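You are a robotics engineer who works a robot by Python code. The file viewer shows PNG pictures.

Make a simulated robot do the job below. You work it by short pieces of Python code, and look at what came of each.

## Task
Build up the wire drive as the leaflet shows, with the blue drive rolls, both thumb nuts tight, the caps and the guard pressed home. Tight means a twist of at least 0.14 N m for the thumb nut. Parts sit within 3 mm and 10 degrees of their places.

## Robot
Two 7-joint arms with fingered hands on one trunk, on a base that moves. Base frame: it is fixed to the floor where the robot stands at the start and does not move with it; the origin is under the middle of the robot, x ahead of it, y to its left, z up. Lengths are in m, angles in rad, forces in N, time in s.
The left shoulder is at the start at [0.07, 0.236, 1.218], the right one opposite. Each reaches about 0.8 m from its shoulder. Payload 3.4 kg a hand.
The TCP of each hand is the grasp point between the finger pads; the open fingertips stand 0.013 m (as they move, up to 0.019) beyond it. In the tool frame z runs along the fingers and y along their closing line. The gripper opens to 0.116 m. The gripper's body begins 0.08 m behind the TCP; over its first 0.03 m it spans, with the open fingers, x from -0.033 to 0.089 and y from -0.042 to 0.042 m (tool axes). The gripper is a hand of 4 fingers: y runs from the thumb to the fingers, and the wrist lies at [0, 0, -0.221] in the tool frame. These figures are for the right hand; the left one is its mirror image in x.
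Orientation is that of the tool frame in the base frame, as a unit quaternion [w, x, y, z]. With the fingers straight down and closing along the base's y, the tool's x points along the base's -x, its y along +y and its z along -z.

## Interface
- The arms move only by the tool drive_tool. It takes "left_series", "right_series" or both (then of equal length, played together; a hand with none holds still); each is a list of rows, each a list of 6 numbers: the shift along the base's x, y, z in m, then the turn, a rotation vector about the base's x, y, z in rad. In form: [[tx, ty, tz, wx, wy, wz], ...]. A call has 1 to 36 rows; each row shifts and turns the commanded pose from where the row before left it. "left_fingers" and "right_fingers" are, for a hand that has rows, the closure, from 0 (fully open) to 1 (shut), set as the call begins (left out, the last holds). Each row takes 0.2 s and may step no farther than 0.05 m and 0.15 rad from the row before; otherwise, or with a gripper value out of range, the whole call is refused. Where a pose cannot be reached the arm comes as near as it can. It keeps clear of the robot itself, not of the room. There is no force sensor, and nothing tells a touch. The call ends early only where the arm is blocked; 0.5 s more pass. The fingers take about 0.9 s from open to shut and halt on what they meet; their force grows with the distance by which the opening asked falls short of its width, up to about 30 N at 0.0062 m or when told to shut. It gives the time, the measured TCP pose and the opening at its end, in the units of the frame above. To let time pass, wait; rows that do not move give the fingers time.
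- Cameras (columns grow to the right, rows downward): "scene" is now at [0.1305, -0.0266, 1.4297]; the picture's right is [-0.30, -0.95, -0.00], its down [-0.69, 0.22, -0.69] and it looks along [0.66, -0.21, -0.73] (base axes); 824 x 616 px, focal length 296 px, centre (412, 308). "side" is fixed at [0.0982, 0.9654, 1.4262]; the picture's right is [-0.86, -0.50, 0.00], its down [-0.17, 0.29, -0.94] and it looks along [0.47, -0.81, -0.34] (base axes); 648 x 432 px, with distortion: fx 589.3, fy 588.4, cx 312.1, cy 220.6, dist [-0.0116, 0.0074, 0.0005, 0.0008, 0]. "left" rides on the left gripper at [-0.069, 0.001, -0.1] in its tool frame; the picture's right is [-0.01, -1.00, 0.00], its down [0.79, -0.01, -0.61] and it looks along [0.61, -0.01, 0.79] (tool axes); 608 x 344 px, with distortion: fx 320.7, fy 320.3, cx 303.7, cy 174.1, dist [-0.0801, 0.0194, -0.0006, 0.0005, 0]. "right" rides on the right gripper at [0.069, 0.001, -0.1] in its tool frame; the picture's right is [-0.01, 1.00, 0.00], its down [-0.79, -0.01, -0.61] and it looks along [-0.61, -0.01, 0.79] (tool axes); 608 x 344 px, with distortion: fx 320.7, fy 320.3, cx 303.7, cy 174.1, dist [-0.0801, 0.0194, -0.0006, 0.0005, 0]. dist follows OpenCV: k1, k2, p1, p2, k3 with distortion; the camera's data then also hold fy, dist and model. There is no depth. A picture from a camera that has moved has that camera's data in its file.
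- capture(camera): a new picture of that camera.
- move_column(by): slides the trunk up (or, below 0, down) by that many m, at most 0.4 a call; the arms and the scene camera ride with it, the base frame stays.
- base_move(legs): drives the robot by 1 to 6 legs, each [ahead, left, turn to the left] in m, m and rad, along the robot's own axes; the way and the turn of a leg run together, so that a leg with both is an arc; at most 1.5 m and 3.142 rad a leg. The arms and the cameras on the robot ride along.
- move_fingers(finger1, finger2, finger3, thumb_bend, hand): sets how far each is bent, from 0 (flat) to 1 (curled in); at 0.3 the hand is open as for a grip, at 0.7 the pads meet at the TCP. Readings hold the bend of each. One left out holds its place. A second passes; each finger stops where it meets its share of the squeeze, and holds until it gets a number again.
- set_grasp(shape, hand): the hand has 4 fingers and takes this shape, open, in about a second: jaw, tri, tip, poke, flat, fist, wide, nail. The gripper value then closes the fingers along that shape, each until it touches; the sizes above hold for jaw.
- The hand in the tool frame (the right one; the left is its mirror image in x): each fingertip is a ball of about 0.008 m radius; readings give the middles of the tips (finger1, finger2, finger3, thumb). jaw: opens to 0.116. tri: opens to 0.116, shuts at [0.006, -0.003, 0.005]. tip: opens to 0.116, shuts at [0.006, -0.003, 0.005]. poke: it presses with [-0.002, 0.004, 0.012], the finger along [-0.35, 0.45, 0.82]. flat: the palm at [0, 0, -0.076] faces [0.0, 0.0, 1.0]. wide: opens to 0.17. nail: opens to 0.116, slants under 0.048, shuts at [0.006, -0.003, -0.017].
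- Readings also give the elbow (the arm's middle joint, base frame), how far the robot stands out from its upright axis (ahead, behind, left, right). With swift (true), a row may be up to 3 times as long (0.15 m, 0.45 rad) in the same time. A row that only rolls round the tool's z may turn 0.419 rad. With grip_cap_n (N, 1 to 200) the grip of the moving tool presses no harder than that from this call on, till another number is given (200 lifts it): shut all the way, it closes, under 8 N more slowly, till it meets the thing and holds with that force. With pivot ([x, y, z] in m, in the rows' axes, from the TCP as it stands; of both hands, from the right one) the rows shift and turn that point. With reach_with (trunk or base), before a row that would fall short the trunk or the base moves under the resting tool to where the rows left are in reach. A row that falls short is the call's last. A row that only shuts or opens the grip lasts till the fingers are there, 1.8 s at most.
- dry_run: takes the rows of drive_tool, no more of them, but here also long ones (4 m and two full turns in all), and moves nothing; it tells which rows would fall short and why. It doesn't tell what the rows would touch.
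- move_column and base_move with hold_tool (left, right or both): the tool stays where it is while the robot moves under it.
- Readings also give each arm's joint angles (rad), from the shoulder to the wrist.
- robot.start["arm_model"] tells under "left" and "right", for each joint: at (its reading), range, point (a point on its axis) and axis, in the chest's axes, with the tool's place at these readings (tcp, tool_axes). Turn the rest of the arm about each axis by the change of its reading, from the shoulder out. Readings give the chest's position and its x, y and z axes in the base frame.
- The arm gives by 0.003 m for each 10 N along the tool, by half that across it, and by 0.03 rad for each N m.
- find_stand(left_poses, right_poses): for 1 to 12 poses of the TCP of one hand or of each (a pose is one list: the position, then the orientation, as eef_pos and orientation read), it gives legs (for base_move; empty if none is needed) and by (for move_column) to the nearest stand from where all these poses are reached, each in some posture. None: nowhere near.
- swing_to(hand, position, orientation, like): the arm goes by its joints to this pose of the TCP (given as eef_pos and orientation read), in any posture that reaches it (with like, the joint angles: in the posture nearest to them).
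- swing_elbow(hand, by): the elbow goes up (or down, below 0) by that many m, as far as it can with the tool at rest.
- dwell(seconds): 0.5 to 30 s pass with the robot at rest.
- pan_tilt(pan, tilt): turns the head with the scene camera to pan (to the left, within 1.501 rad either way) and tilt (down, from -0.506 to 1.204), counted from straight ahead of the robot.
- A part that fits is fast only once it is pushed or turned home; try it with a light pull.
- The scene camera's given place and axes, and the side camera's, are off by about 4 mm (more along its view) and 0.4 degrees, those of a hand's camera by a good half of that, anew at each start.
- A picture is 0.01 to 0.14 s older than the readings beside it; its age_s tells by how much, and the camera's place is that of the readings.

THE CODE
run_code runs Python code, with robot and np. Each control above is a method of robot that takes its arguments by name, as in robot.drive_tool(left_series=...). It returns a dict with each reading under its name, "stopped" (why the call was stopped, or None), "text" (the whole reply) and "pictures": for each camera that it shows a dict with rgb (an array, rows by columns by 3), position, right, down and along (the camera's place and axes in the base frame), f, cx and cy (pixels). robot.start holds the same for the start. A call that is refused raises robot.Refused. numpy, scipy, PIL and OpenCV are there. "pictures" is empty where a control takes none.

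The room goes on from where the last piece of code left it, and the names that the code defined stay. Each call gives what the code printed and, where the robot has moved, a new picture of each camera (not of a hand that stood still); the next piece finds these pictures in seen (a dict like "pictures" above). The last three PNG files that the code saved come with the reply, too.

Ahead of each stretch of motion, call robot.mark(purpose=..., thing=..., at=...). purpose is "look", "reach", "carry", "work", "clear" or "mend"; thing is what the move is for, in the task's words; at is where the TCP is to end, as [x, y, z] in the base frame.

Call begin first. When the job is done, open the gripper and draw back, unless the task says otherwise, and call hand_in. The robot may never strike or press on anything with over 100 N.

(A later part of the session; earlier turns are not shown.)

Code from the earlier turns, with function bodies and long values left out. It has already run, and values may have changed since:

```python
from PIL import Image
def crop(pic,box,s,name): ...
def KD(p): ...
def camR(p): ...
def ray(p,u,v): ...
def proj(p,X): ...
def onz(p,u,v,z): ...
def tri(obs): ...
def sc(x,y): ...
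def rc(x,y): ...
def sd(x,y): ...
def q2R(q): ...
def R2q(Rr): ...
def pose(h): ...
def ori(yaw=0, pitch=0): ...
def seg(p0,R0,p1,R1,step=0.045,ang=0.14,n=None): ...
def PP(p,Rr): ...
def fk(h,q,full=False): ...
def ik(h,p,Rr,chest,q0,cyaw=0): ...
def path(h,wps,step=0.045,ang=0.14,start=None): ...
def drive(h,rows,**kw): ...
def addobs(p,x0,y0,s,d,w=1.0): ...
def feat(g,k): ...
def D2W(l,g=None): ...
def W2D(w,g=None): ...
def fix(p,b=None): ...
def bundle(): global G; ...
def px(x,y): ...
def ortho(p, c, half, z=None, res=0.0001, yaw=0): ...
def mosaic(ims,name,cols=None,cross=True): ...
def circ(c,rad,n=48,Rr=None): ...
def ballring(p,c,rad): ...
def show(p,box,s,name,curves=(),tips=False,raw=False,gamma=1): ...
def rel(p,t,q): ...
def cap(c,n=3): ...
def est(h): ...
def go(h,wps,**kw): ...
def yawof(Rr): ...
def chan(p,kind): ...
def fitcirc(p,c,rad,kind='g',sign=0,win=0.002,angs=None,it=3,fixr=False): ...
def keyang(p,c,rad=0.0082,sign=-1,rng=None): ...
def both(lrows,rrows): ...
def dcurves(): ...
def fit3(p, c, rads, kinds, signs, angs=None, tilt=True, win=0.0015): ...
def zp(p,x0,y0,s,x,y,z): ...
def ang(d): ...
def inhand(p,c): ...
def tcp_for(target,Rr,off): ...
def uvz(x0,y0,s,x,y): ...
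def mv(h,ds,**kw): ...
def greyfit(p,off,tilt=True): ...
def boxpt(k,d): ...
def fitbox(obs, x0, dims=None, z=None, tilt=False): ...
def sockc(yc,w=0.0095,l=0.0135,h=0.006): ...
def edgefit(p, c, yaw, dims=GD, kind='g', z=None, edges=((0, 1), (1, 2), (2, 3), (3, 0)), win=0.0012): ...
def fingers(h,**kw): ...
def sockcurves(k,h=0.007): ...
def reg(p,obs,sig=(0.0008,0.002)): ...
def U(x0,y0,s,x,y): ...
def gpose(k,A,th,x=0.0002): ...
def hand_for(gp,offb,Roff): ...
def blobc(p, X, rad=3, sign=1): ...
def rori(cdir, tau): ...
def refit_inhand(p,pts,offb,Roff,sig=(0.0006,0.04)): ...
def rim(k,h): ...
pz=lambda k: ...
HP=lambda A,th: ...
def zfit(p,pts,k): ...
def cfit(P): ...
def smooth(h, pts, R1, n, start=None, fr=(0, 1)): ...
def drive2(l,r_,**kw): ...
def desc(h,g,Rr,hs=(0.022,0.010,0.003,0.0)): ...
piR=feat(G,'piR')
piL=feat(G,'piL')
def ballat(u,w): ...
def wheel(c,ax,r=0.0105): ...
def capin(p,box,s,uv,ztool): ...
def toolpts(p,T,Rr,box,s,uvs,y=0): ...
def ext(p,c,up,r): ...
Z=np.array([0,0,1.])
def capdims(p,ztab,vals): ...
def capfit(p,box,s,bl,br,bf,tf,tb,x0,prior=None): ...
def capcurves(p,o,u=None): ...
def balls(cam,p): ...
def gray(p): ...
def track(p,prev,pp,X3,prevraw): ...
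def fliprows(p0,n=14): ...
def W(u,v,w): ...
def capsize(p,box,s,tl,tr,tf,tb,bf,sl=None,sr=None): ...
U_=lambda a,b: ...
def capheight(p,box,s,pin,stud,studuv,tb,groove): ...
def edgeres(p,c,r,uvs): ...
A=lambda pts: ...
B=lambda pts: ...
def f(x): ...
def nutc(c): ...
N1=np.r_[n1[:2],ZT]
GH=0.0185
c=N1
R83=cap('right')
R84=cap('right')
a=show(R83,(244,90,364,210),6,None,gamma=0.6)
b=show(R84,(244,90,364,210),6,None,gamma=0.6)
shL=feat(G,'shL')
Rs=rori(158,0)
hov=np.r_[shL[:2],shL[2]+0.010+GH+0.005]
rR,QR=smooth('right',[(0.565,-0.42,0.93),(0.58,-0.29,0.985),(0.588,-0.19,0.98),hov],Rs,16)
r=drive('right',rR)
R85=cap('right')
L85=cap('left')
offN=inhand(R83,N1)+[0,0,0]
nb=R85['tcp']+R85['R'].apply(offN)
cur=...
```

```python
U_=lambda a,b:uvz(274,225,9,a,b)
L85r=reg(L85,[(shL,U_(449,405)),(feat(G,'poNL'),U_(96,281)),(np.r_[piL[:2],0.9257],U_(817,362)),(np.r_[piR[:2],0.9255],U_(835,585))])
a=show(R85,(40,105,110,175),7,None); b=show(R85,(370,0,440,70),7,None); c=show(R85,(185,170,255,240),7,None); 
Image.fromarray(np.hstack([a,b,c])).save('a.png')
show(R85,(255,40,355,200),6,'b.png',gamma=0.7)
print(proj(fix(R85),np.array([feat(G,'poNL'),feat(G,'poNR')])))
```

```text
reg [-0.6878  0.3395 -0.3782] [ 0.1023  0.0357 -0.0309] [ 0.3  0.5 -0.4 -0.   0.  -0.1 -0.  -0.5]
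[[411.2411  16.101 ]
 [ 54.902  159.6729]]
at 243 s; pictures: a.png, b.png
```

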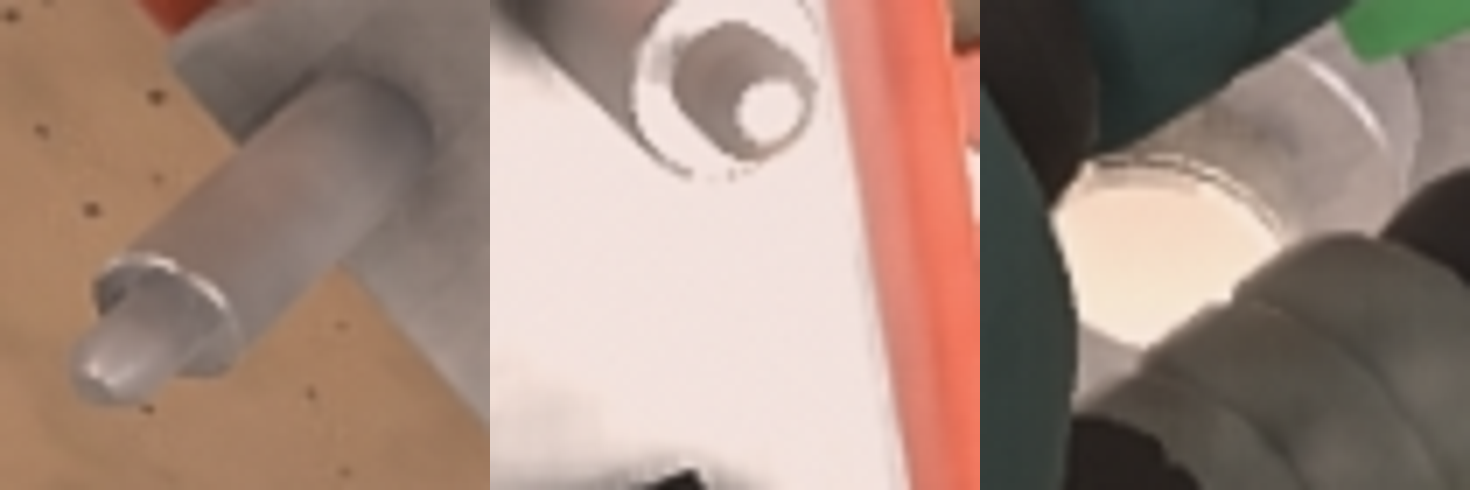

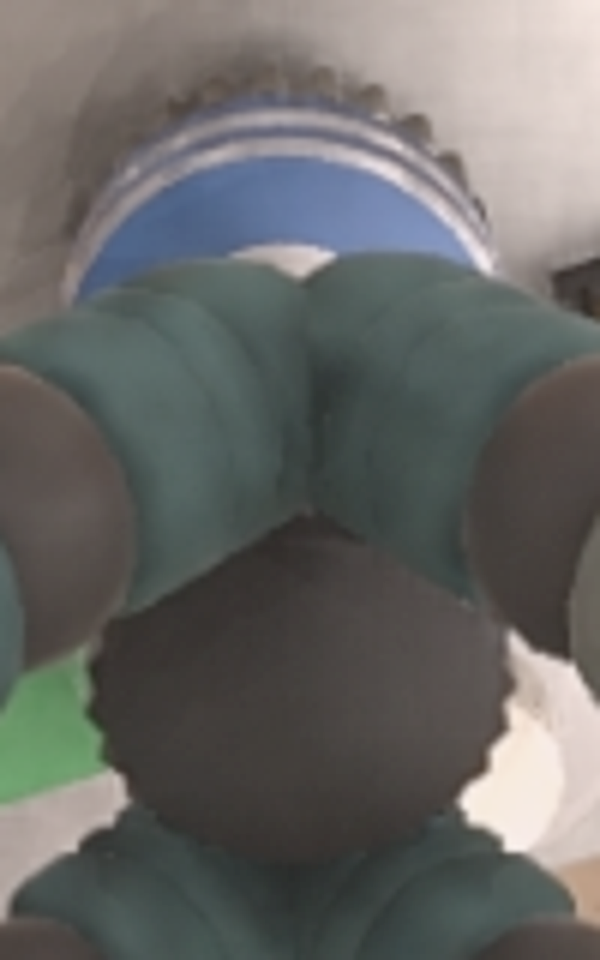

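```python
R85r=reg(R85,[(feat(G,'poNR'),uvz(40,105,7,103,378)),(feat(G,'poNL'),uvz(370,0,7,771-490,111)),(np.r_[feat(G,'poNR')[:2],0.8944],uvz(40,105,7,358,135))])
nb=R85r['tcp']+R85r['R'].apply(offN); print('right view',(nb-shL)*1000, np.degrees(np.arccos(-R85r['R'].apply([0,0,1])[2])))
cur=[circ(nb+Z*0.0225,0.013),circ(nb,0.0105),circ(nb+Z*0.0105,0.013),circ(np.r_[shL[:2],0.9145],0.0178),circ(np.r_[shL[:2],0.9145],0.0105),np.array([shL])]
a=show(R85r,(255,40,355,200),6,None,gamma=0.7,curves=cur)
b=show(L85r,(294,235,364,331),10,None,curves=cur,gamma=0.7)
Image.fromarray(np.hstack([a,b])).save('a.png')
```

```text
reg [0.3517 0.3378 0.2534] [ 0.0452 -0.014   0.0088] [-0.4  0.7 -0.   0.   2.9 -2.3]
right view [ 0.7388 -0.0536 10.5307] 0.15544834473336047
at 243 s; pictures: a.png
```

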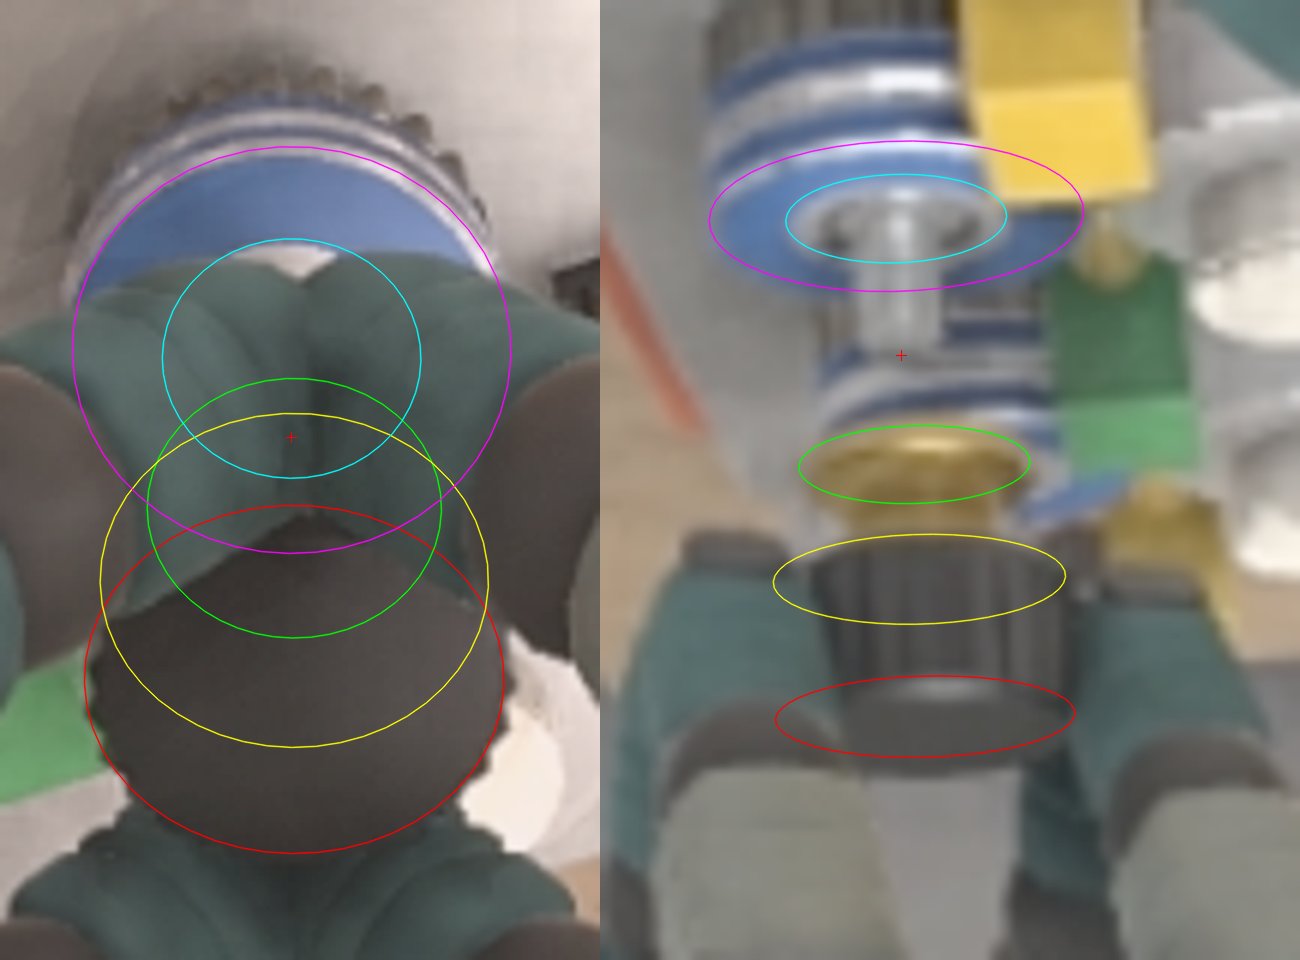

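```python
r=mv('right',[[-0.001,-0.0004,-0.003],[-0.0004,-0.0001,-0.004],[0,0,-0.003],[0,0,-0.002],[0,0,-0.002],[0,0,-0.0015]]); print(r['right_fingertips'])
def lview(name,nbz=None,box=(294,235,364,331),s=9,sh=None,ref=None):
    p=cap('left'); q=(ref or L85r)|{'rgb':p['rgb']}
    cur=[] if nbz is None else [circ(np.r_[sh[:2],nbz],0.0105),circ(np.r_[sh[:2],nbz+0.0105],0.013),circ(np.r_[sh[:2],nbz+0.0235],0.0125)]
    return q,show(q,box,s,name,curves=cur,gamma=0.7)
R86=cap('right'); print((R86['tcp']-R85['tcp'])*1000)
L86,b=lview(None,shL[2]-0.005,sh=shL)
a=show(R86,(255,50,355,194),6,None,gamma=0.7)
Image.fromarray(np.hstack([a,b])).save('a.png')
```

```text
right stopped None t 244.6 pos [ 0.5893 -0.1542  0.9458] rot [  0.    -0.12 -21.9 ] w 0.0 q [1.141, 0.791, -1.344, 2.274, -1.859, 1.698, -2.894]
[[0.0186, 0.0054, 0.0043], [-0.0186, 0.0054, 0.0047], [-0.0189, -0.0047, 0.0043], [0.0197, -0.0045, 0.0039]]
[ -1.3791   0.3589 -16.1261]
at 245 s; pictures: scene, right, side, a.png
```

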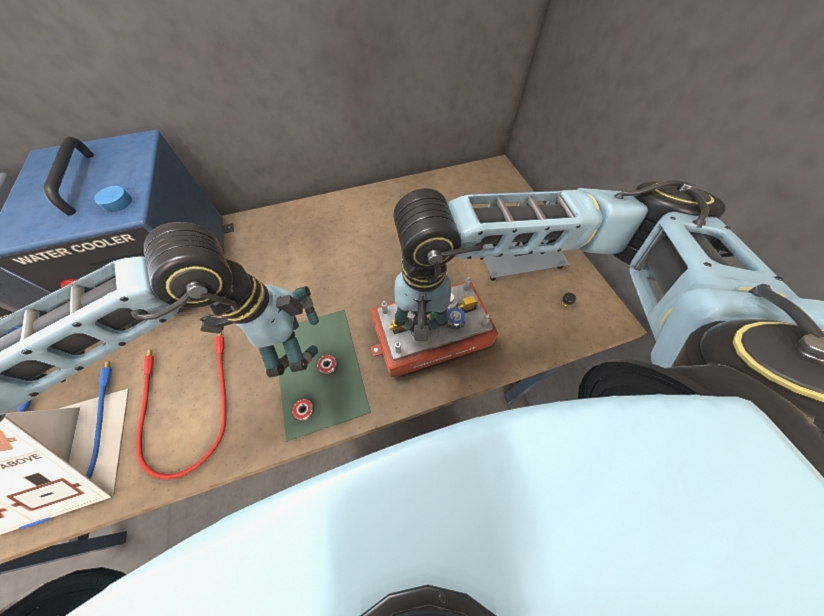

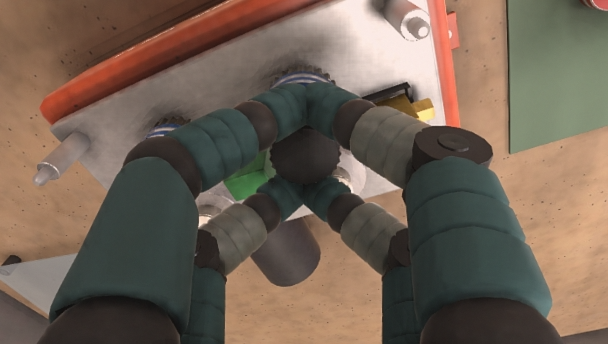

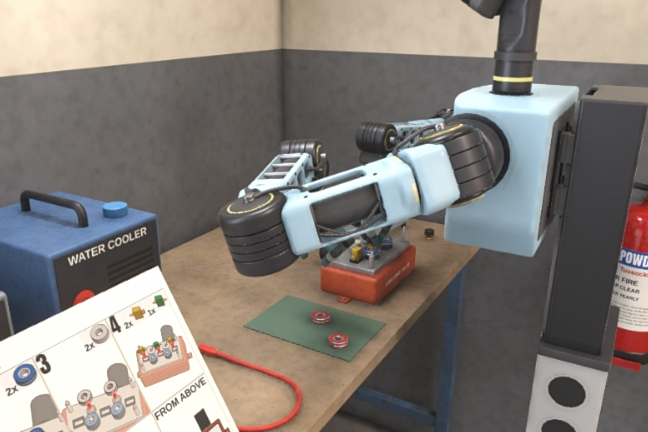

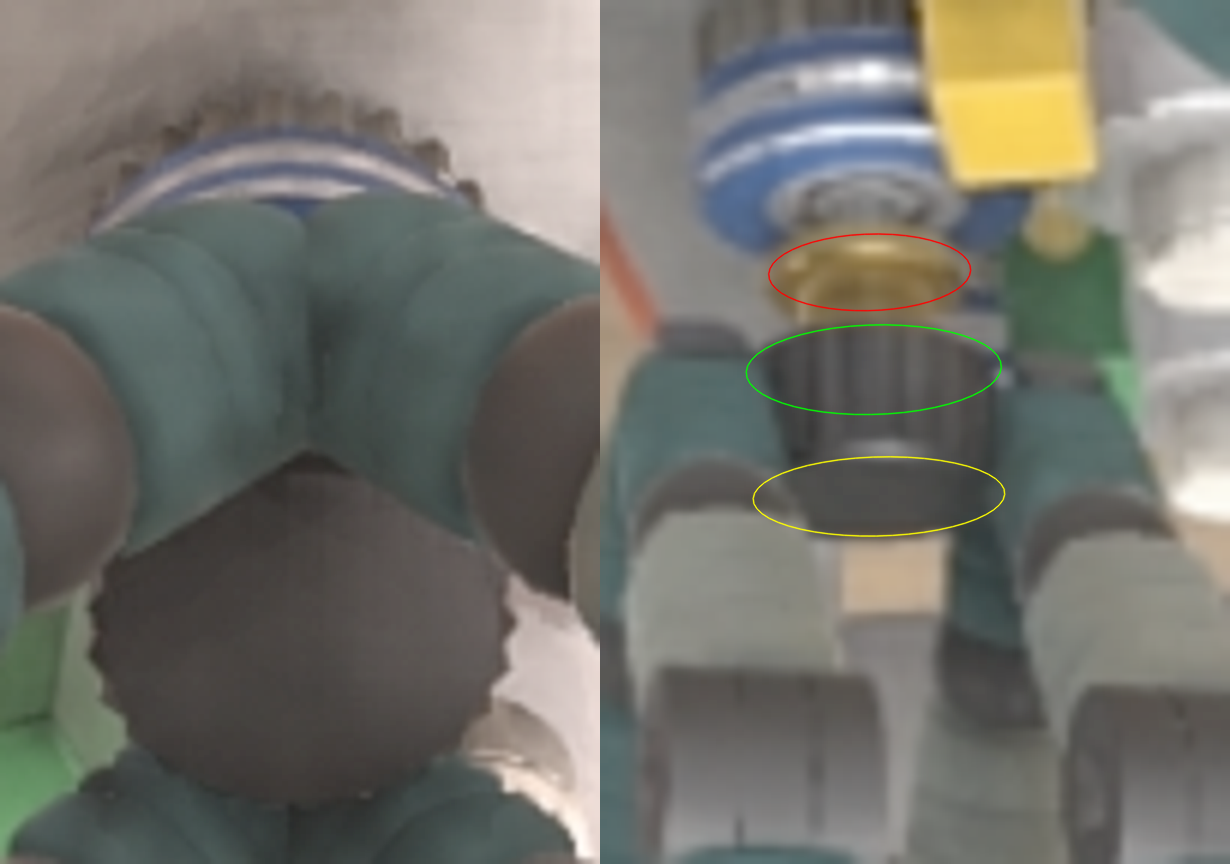

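```python
q,im=lview('a.png',nbz=0.9228,sh=shL)
pr=cap('right'); show(pr,(0,0,608,344),2,'b.png')
pl=cap('left'); show(pl,(0,0,608,344),2,'c.png',gamma=0.8)
```

```text
at 245 s; pictures: a.png, b.png, c.png
```

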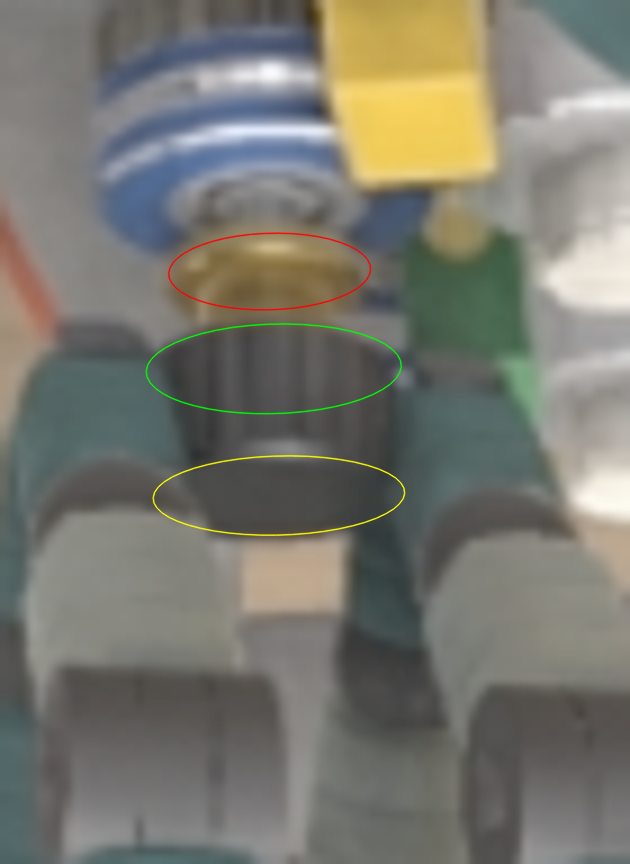

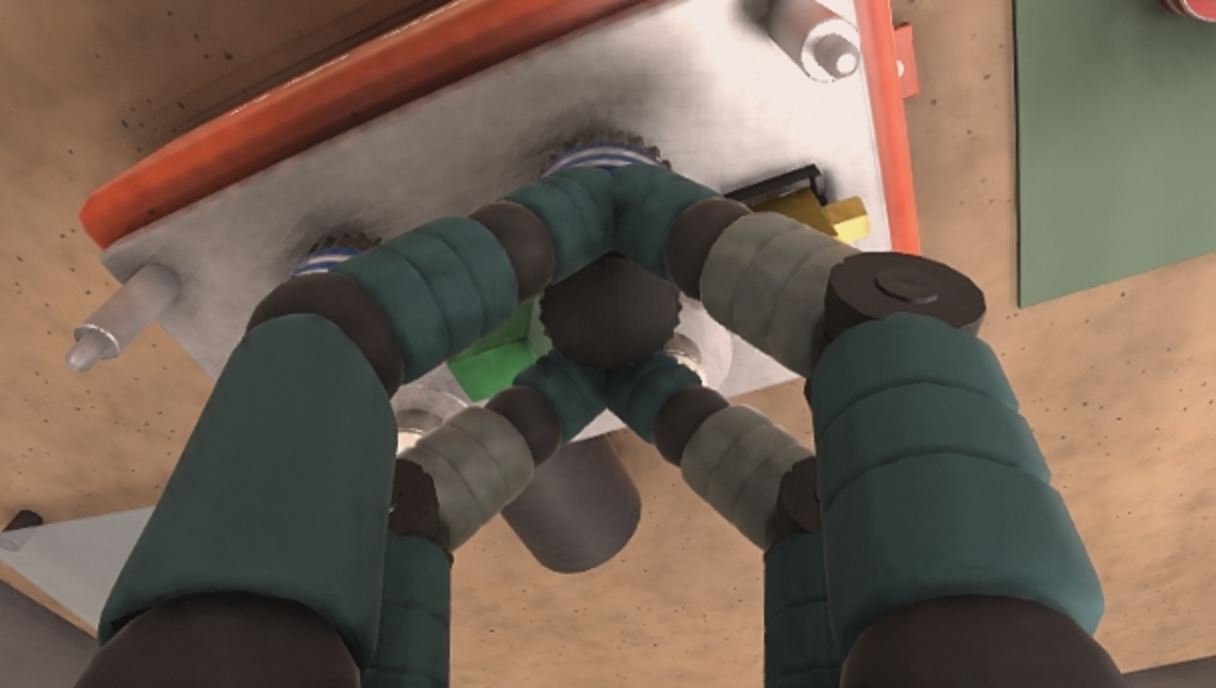

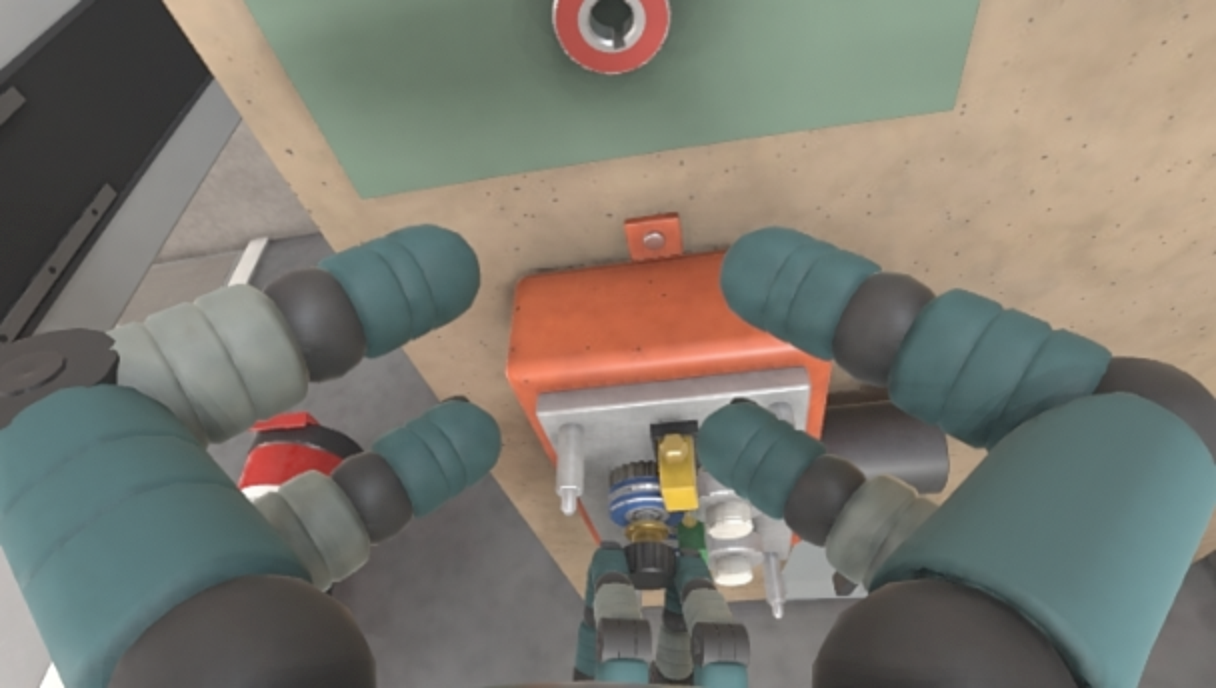

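```python
robot.mark(purpose="carry",thing="first thumb nut onto the left stud",at=[0.5893,-0.1542,0.9408])
r=mv('right',[[0,0,-0.0017]]*3)
print(r['right_fingertips'])
q,im=lview('a.png',nbz=0.9228-0.0051,sh=shL)
R87=cap('right'); show(R87,(220,60,400,240),5,'b.png',gamma=0.7)
print(R87['tcp'])
```

```text
right stopped None t 245.4 pos [ 0.5894 -0.1541  0.9425] rot [  0.12  -0.23 -21.9 ] w 0.0 q [1.136, 0.794, -1.349, 2.274, -1.869, 1.691, -2.897]
[[0.019, 0.006, 0.0039], [-0.0186, 0.0054, 0.0047], [-0.0189, -0.0047, 0.0043], [0.0188, -0.0029, 0.0027]]
[ 0.5903 -0.1548  0.9426]
at 245 s; pictures: scene, side, a.png, b.png
```

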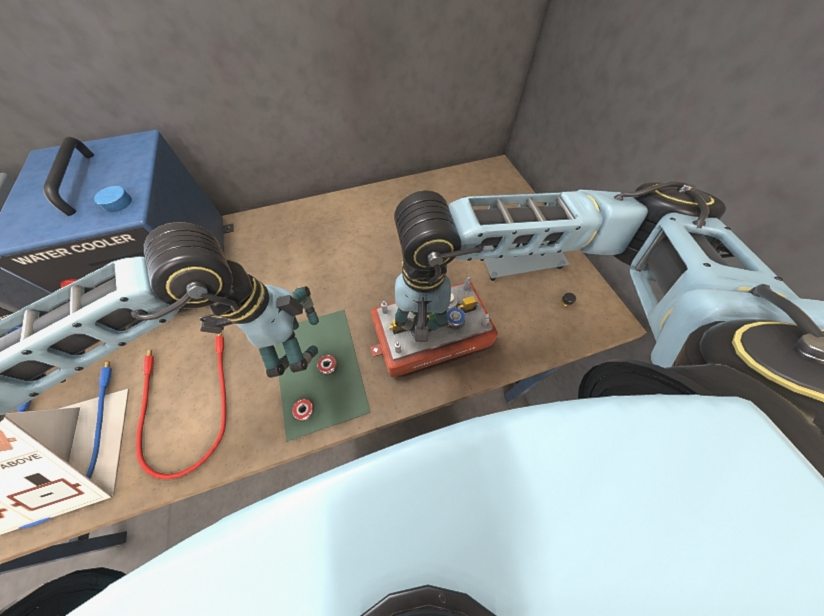

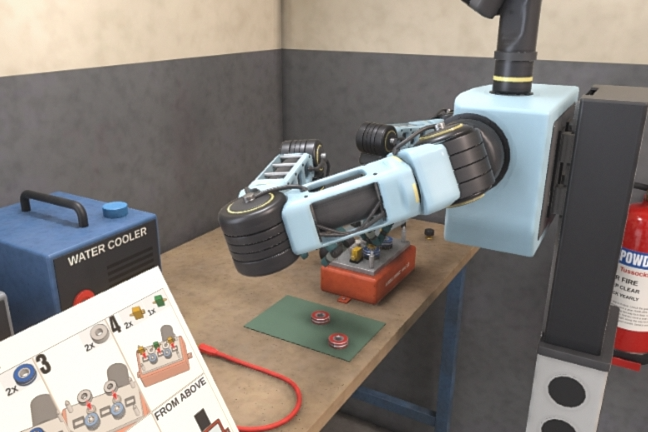

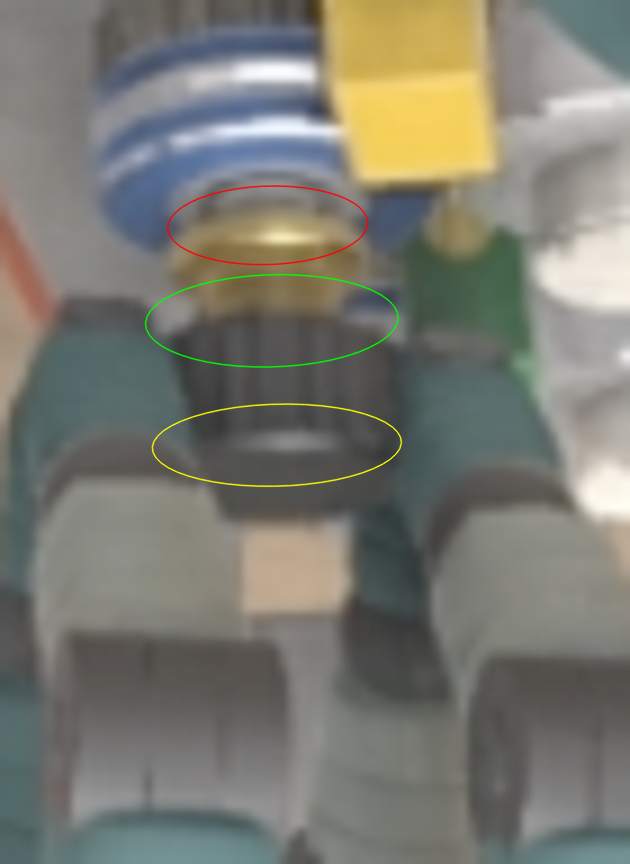

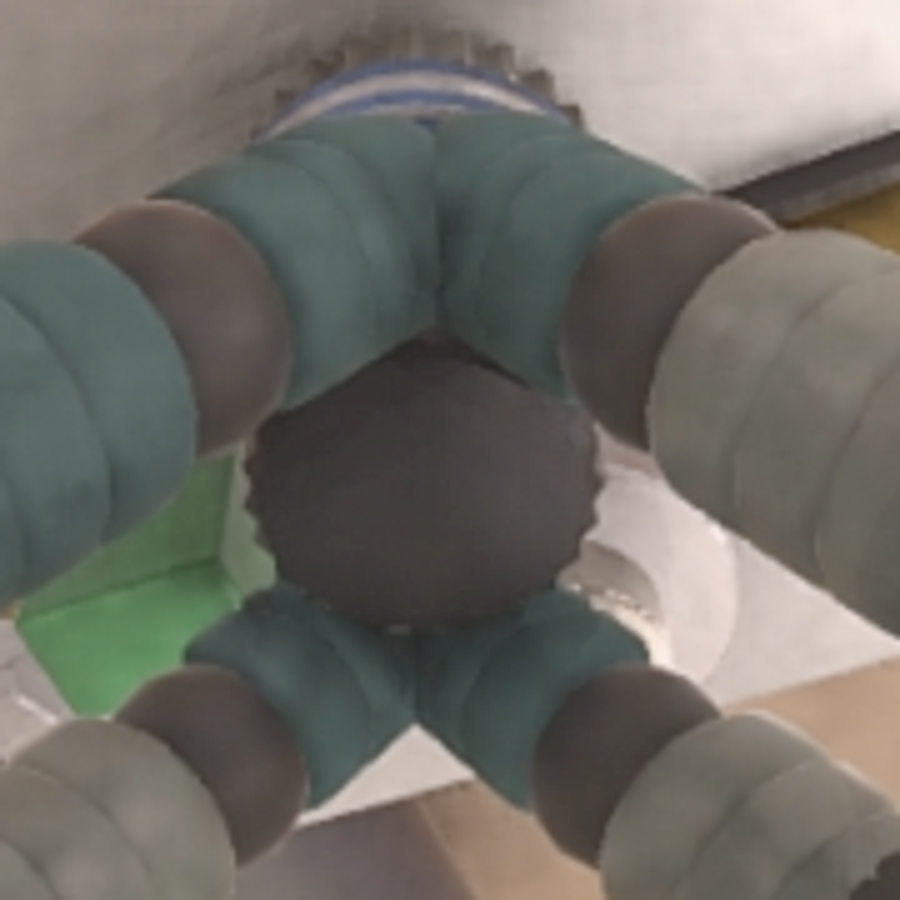

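```python
robot.mark(purpose="work",thing="first thumb nut: screw it on clockwise",at=[0.5894,-0.1541,0.9407])
r=mv('right',[[0,0,0,0,0,-0.314]]*10)
print(r['right_fingertips'], r["right joints allow a turn about the tool's z of"])
q,im=lview('a.png',nbz=0.9208,sh=shL)
R88=cap('right'); show(R88,(220,60,400,240),5,'b.png',gamma=0.7)
print(R88['tcp'])
```

```text
right stopped None t 248.0 pos [ 0.5908 -0.1536  0.9415] rot [  0.32  -0.16 158.44] w 0.0 q [0.998, 0.763, -1.21, 2.267, -1.92, 1.78, 0.204]
[[0.019, 0.006, 0.0039], [-0.0186, 0.0054, 0.0047], [-0.0191, -0.0036, 0.0042], [0.0188, -0.0029, 0.0027]] [2.793, -3.142]
[ 0.5914 -0.1535  0.942 ]
at 248 s; pictures: scene, right, side, a.png, b.png
```

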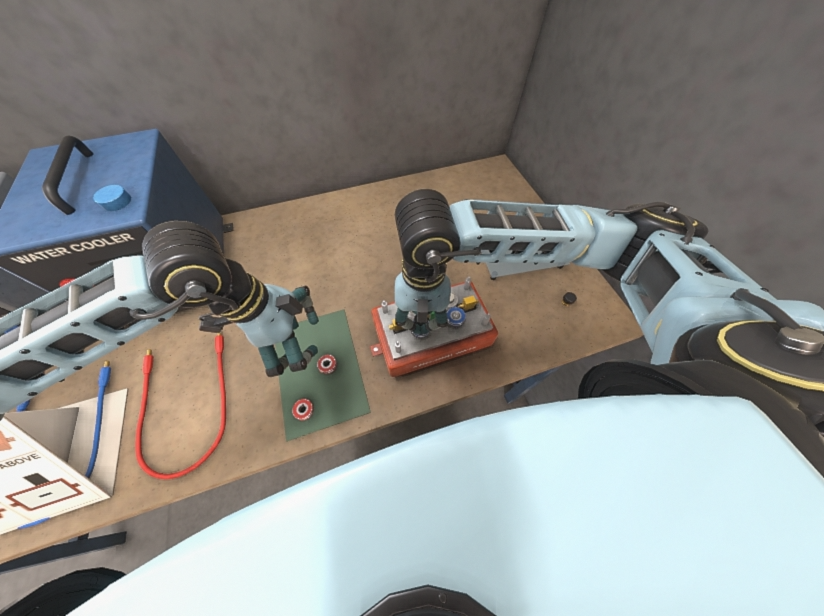

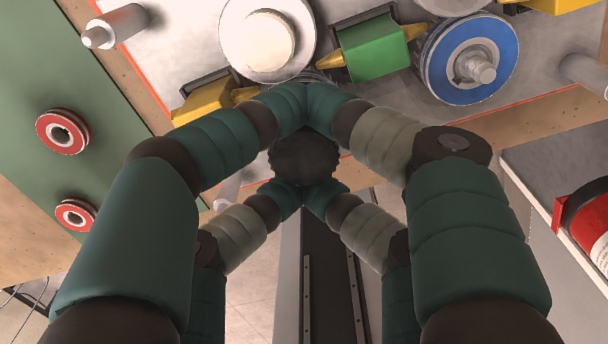

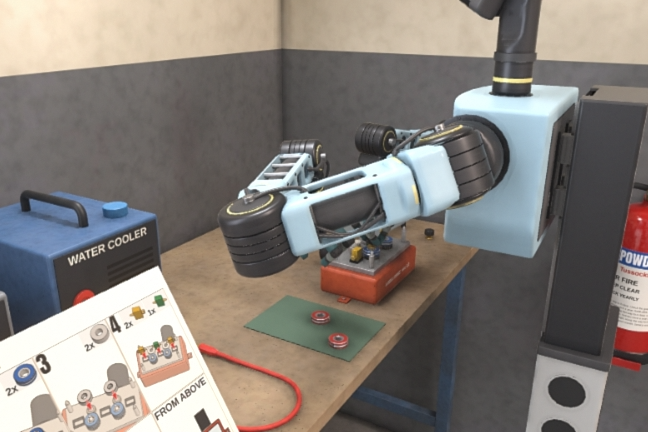

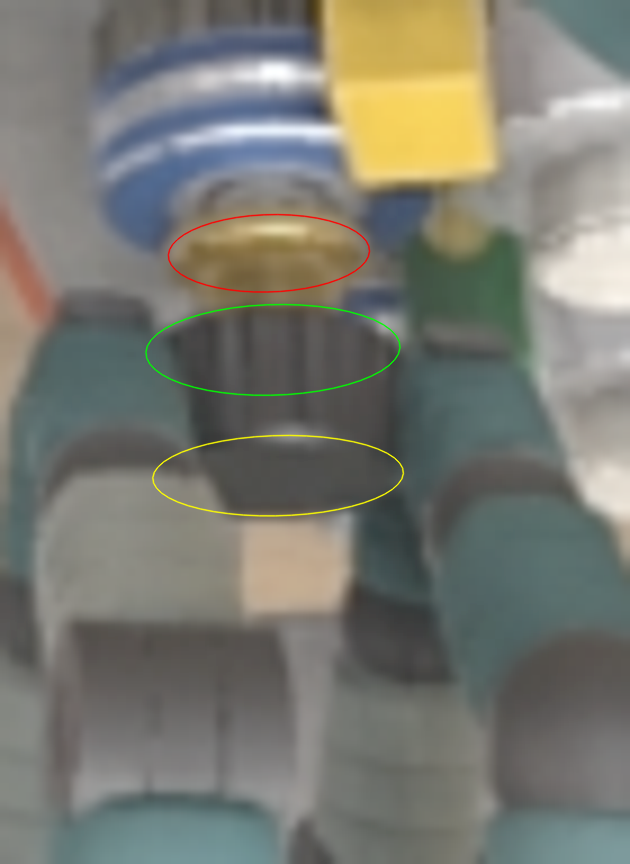

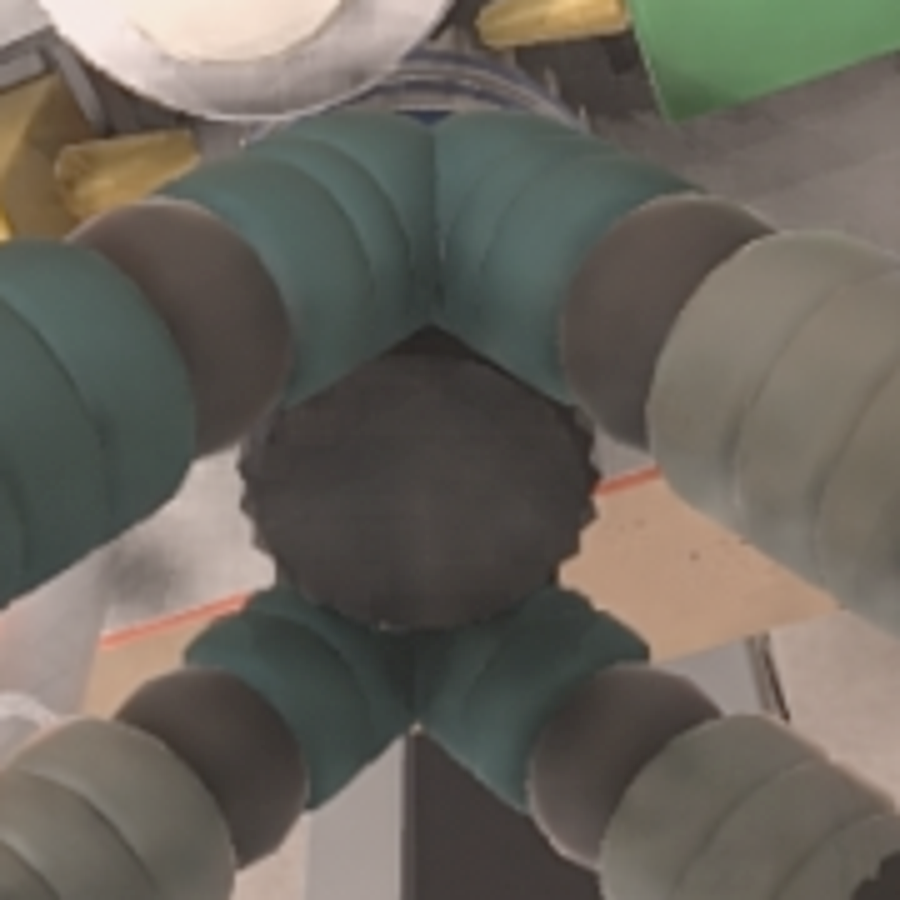

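```python
LV=[('half',q)]
r=mv('right',[[0,0,-0.0006,0,0,-0.14]]+[[0,0,0,0,0,-0.32]]*8)
print(r['right_fingertips'], r["right joints allow a turn about the tool's z of"])
q,im=lview('a.png',nbz=0.9208,sh=shL); LV.append(('full',q))
R89=cap('right'); show(R89,(220,60,400,240),5,'b.png',gamma=0.7)
print(R89['tcp'])
```

```text
right stopped None t 250.3 pos [ 0.5902 -0.1532  0.941 ] rot [ 0.11 -0.11  3.21] w 0.0 q [0.923, 0.745, -1.15, 2.271, -1.967, 1.819, 2.894]
[[0.019, 0.0054, 0.0049], [-0.0178, 0.0042, 0.0032], [-0.0186, -0.004, 0.0025], [0.0195, -0.0004, 0.0015]] [0.175, -5.934]
[ 0.5898 -0.1533  0.941 ]
at 250 s; pictures: scene, right, side, a.png, b.png
```

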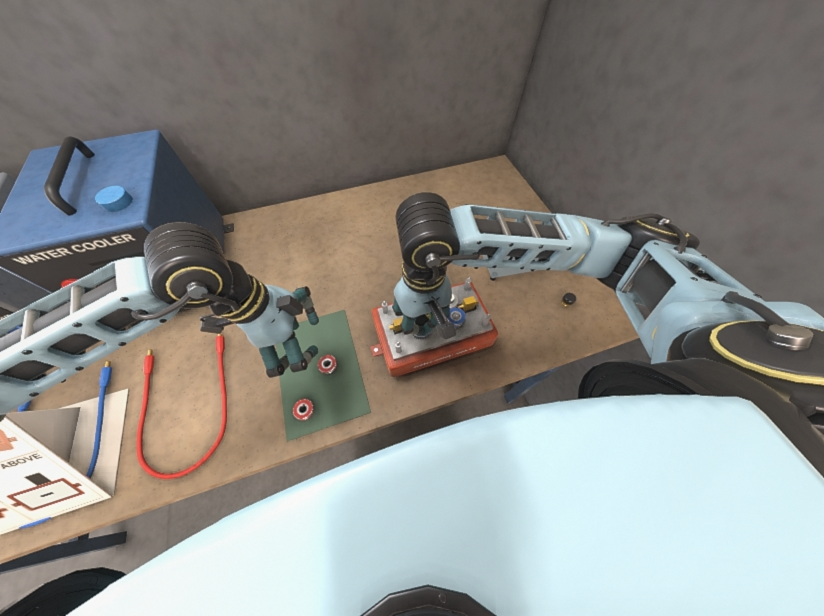

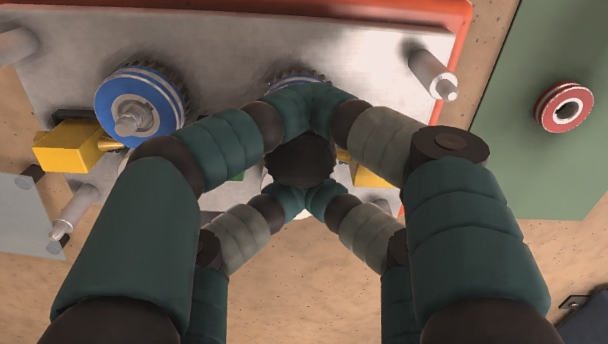

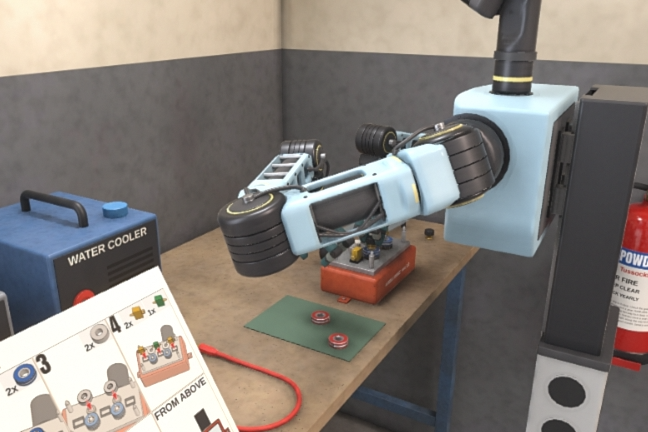

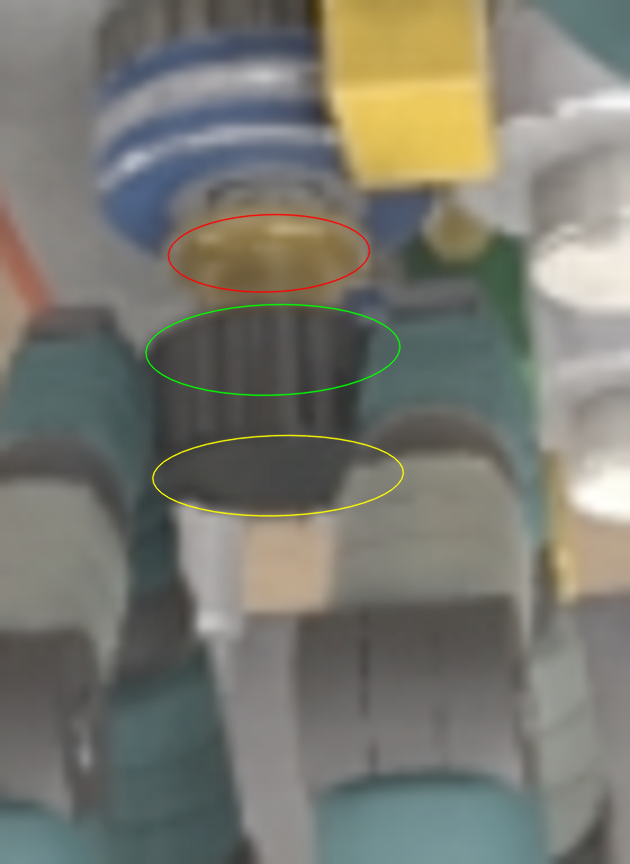

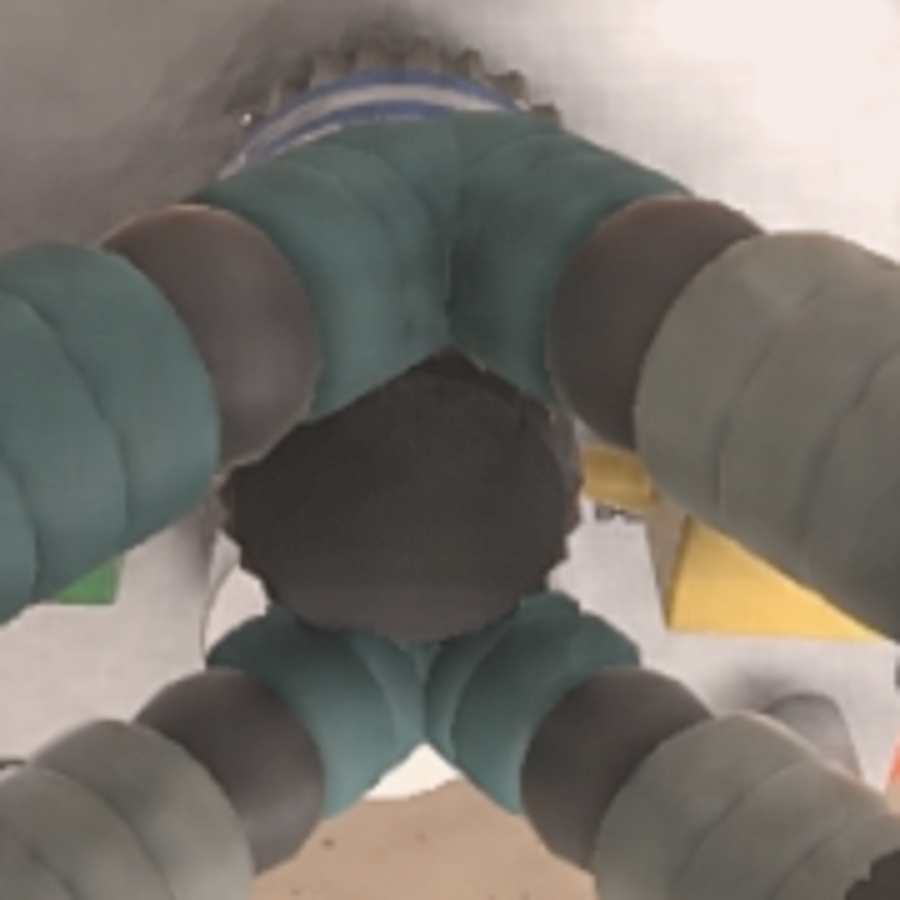

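```python
show(R89,(80,50,200,170),8,'a.png',gamma=0.9)
show(R88,(400,0,540,120),8,'b.png',gamma=0.9)
ims=[show(q_,(304,245,344,300),12,None,gamma=0.8) for q_ in [L85r,L85r|{'rgb':L86['rgb']},LV[0][1],LV[1][1]]]
Image.fromarray(np.hstack(ims)).save('c.png')
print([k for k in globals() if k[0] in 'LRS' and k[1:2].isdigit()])
```

```text
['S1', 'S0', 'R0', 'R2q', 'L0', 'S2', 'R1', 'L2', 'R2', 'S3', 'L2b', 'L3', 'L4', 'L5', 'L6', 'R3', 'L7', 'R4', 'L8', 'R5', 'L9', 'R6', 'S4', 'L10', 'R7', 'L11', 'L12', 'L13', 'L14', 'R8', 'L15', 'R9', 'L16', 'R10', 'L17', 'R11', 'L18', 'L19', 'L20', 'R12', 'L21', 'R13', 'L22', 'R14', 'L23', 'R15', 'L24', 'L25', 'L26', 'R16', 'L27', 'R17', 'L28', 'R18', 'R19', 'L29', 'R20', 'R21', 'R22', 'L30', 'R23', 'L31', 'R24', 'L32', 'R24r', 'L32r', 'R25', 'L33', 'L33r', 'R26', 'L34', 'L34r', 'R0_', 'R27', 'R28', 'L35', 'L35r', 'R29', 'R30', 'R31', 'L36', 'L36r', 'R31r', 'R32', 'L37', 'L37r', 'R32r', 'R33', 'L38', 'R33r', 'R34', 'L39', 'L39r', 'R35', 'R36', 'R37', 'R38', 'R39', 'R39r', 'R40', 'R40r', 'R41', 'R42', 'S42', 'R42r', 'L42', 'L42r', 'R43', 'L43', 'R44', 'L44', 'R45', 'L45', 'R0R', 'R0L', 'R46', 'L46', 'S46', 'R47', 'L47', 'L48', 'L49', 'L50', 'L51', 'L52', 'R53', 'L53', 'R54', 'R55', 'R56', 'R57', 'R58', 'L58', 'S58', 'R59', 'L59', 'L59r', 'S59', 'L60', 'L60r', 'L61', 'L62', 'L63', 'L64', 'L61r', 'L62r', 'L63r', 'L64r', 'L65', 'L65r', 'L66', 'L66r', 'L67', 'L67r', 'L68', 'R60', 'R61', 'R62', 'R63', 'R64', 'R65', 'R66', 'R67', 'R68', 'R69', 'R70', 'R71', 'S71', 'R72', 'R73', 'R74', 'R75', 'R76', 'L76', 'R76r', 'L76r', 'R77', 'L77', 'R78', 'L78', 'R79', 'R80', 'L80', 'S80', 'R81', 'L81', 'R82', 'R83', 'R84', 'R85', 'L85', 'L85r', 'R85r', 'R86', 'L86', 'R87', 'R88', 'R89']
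at 250 s; pictures: a.png, b.png, c.png
```

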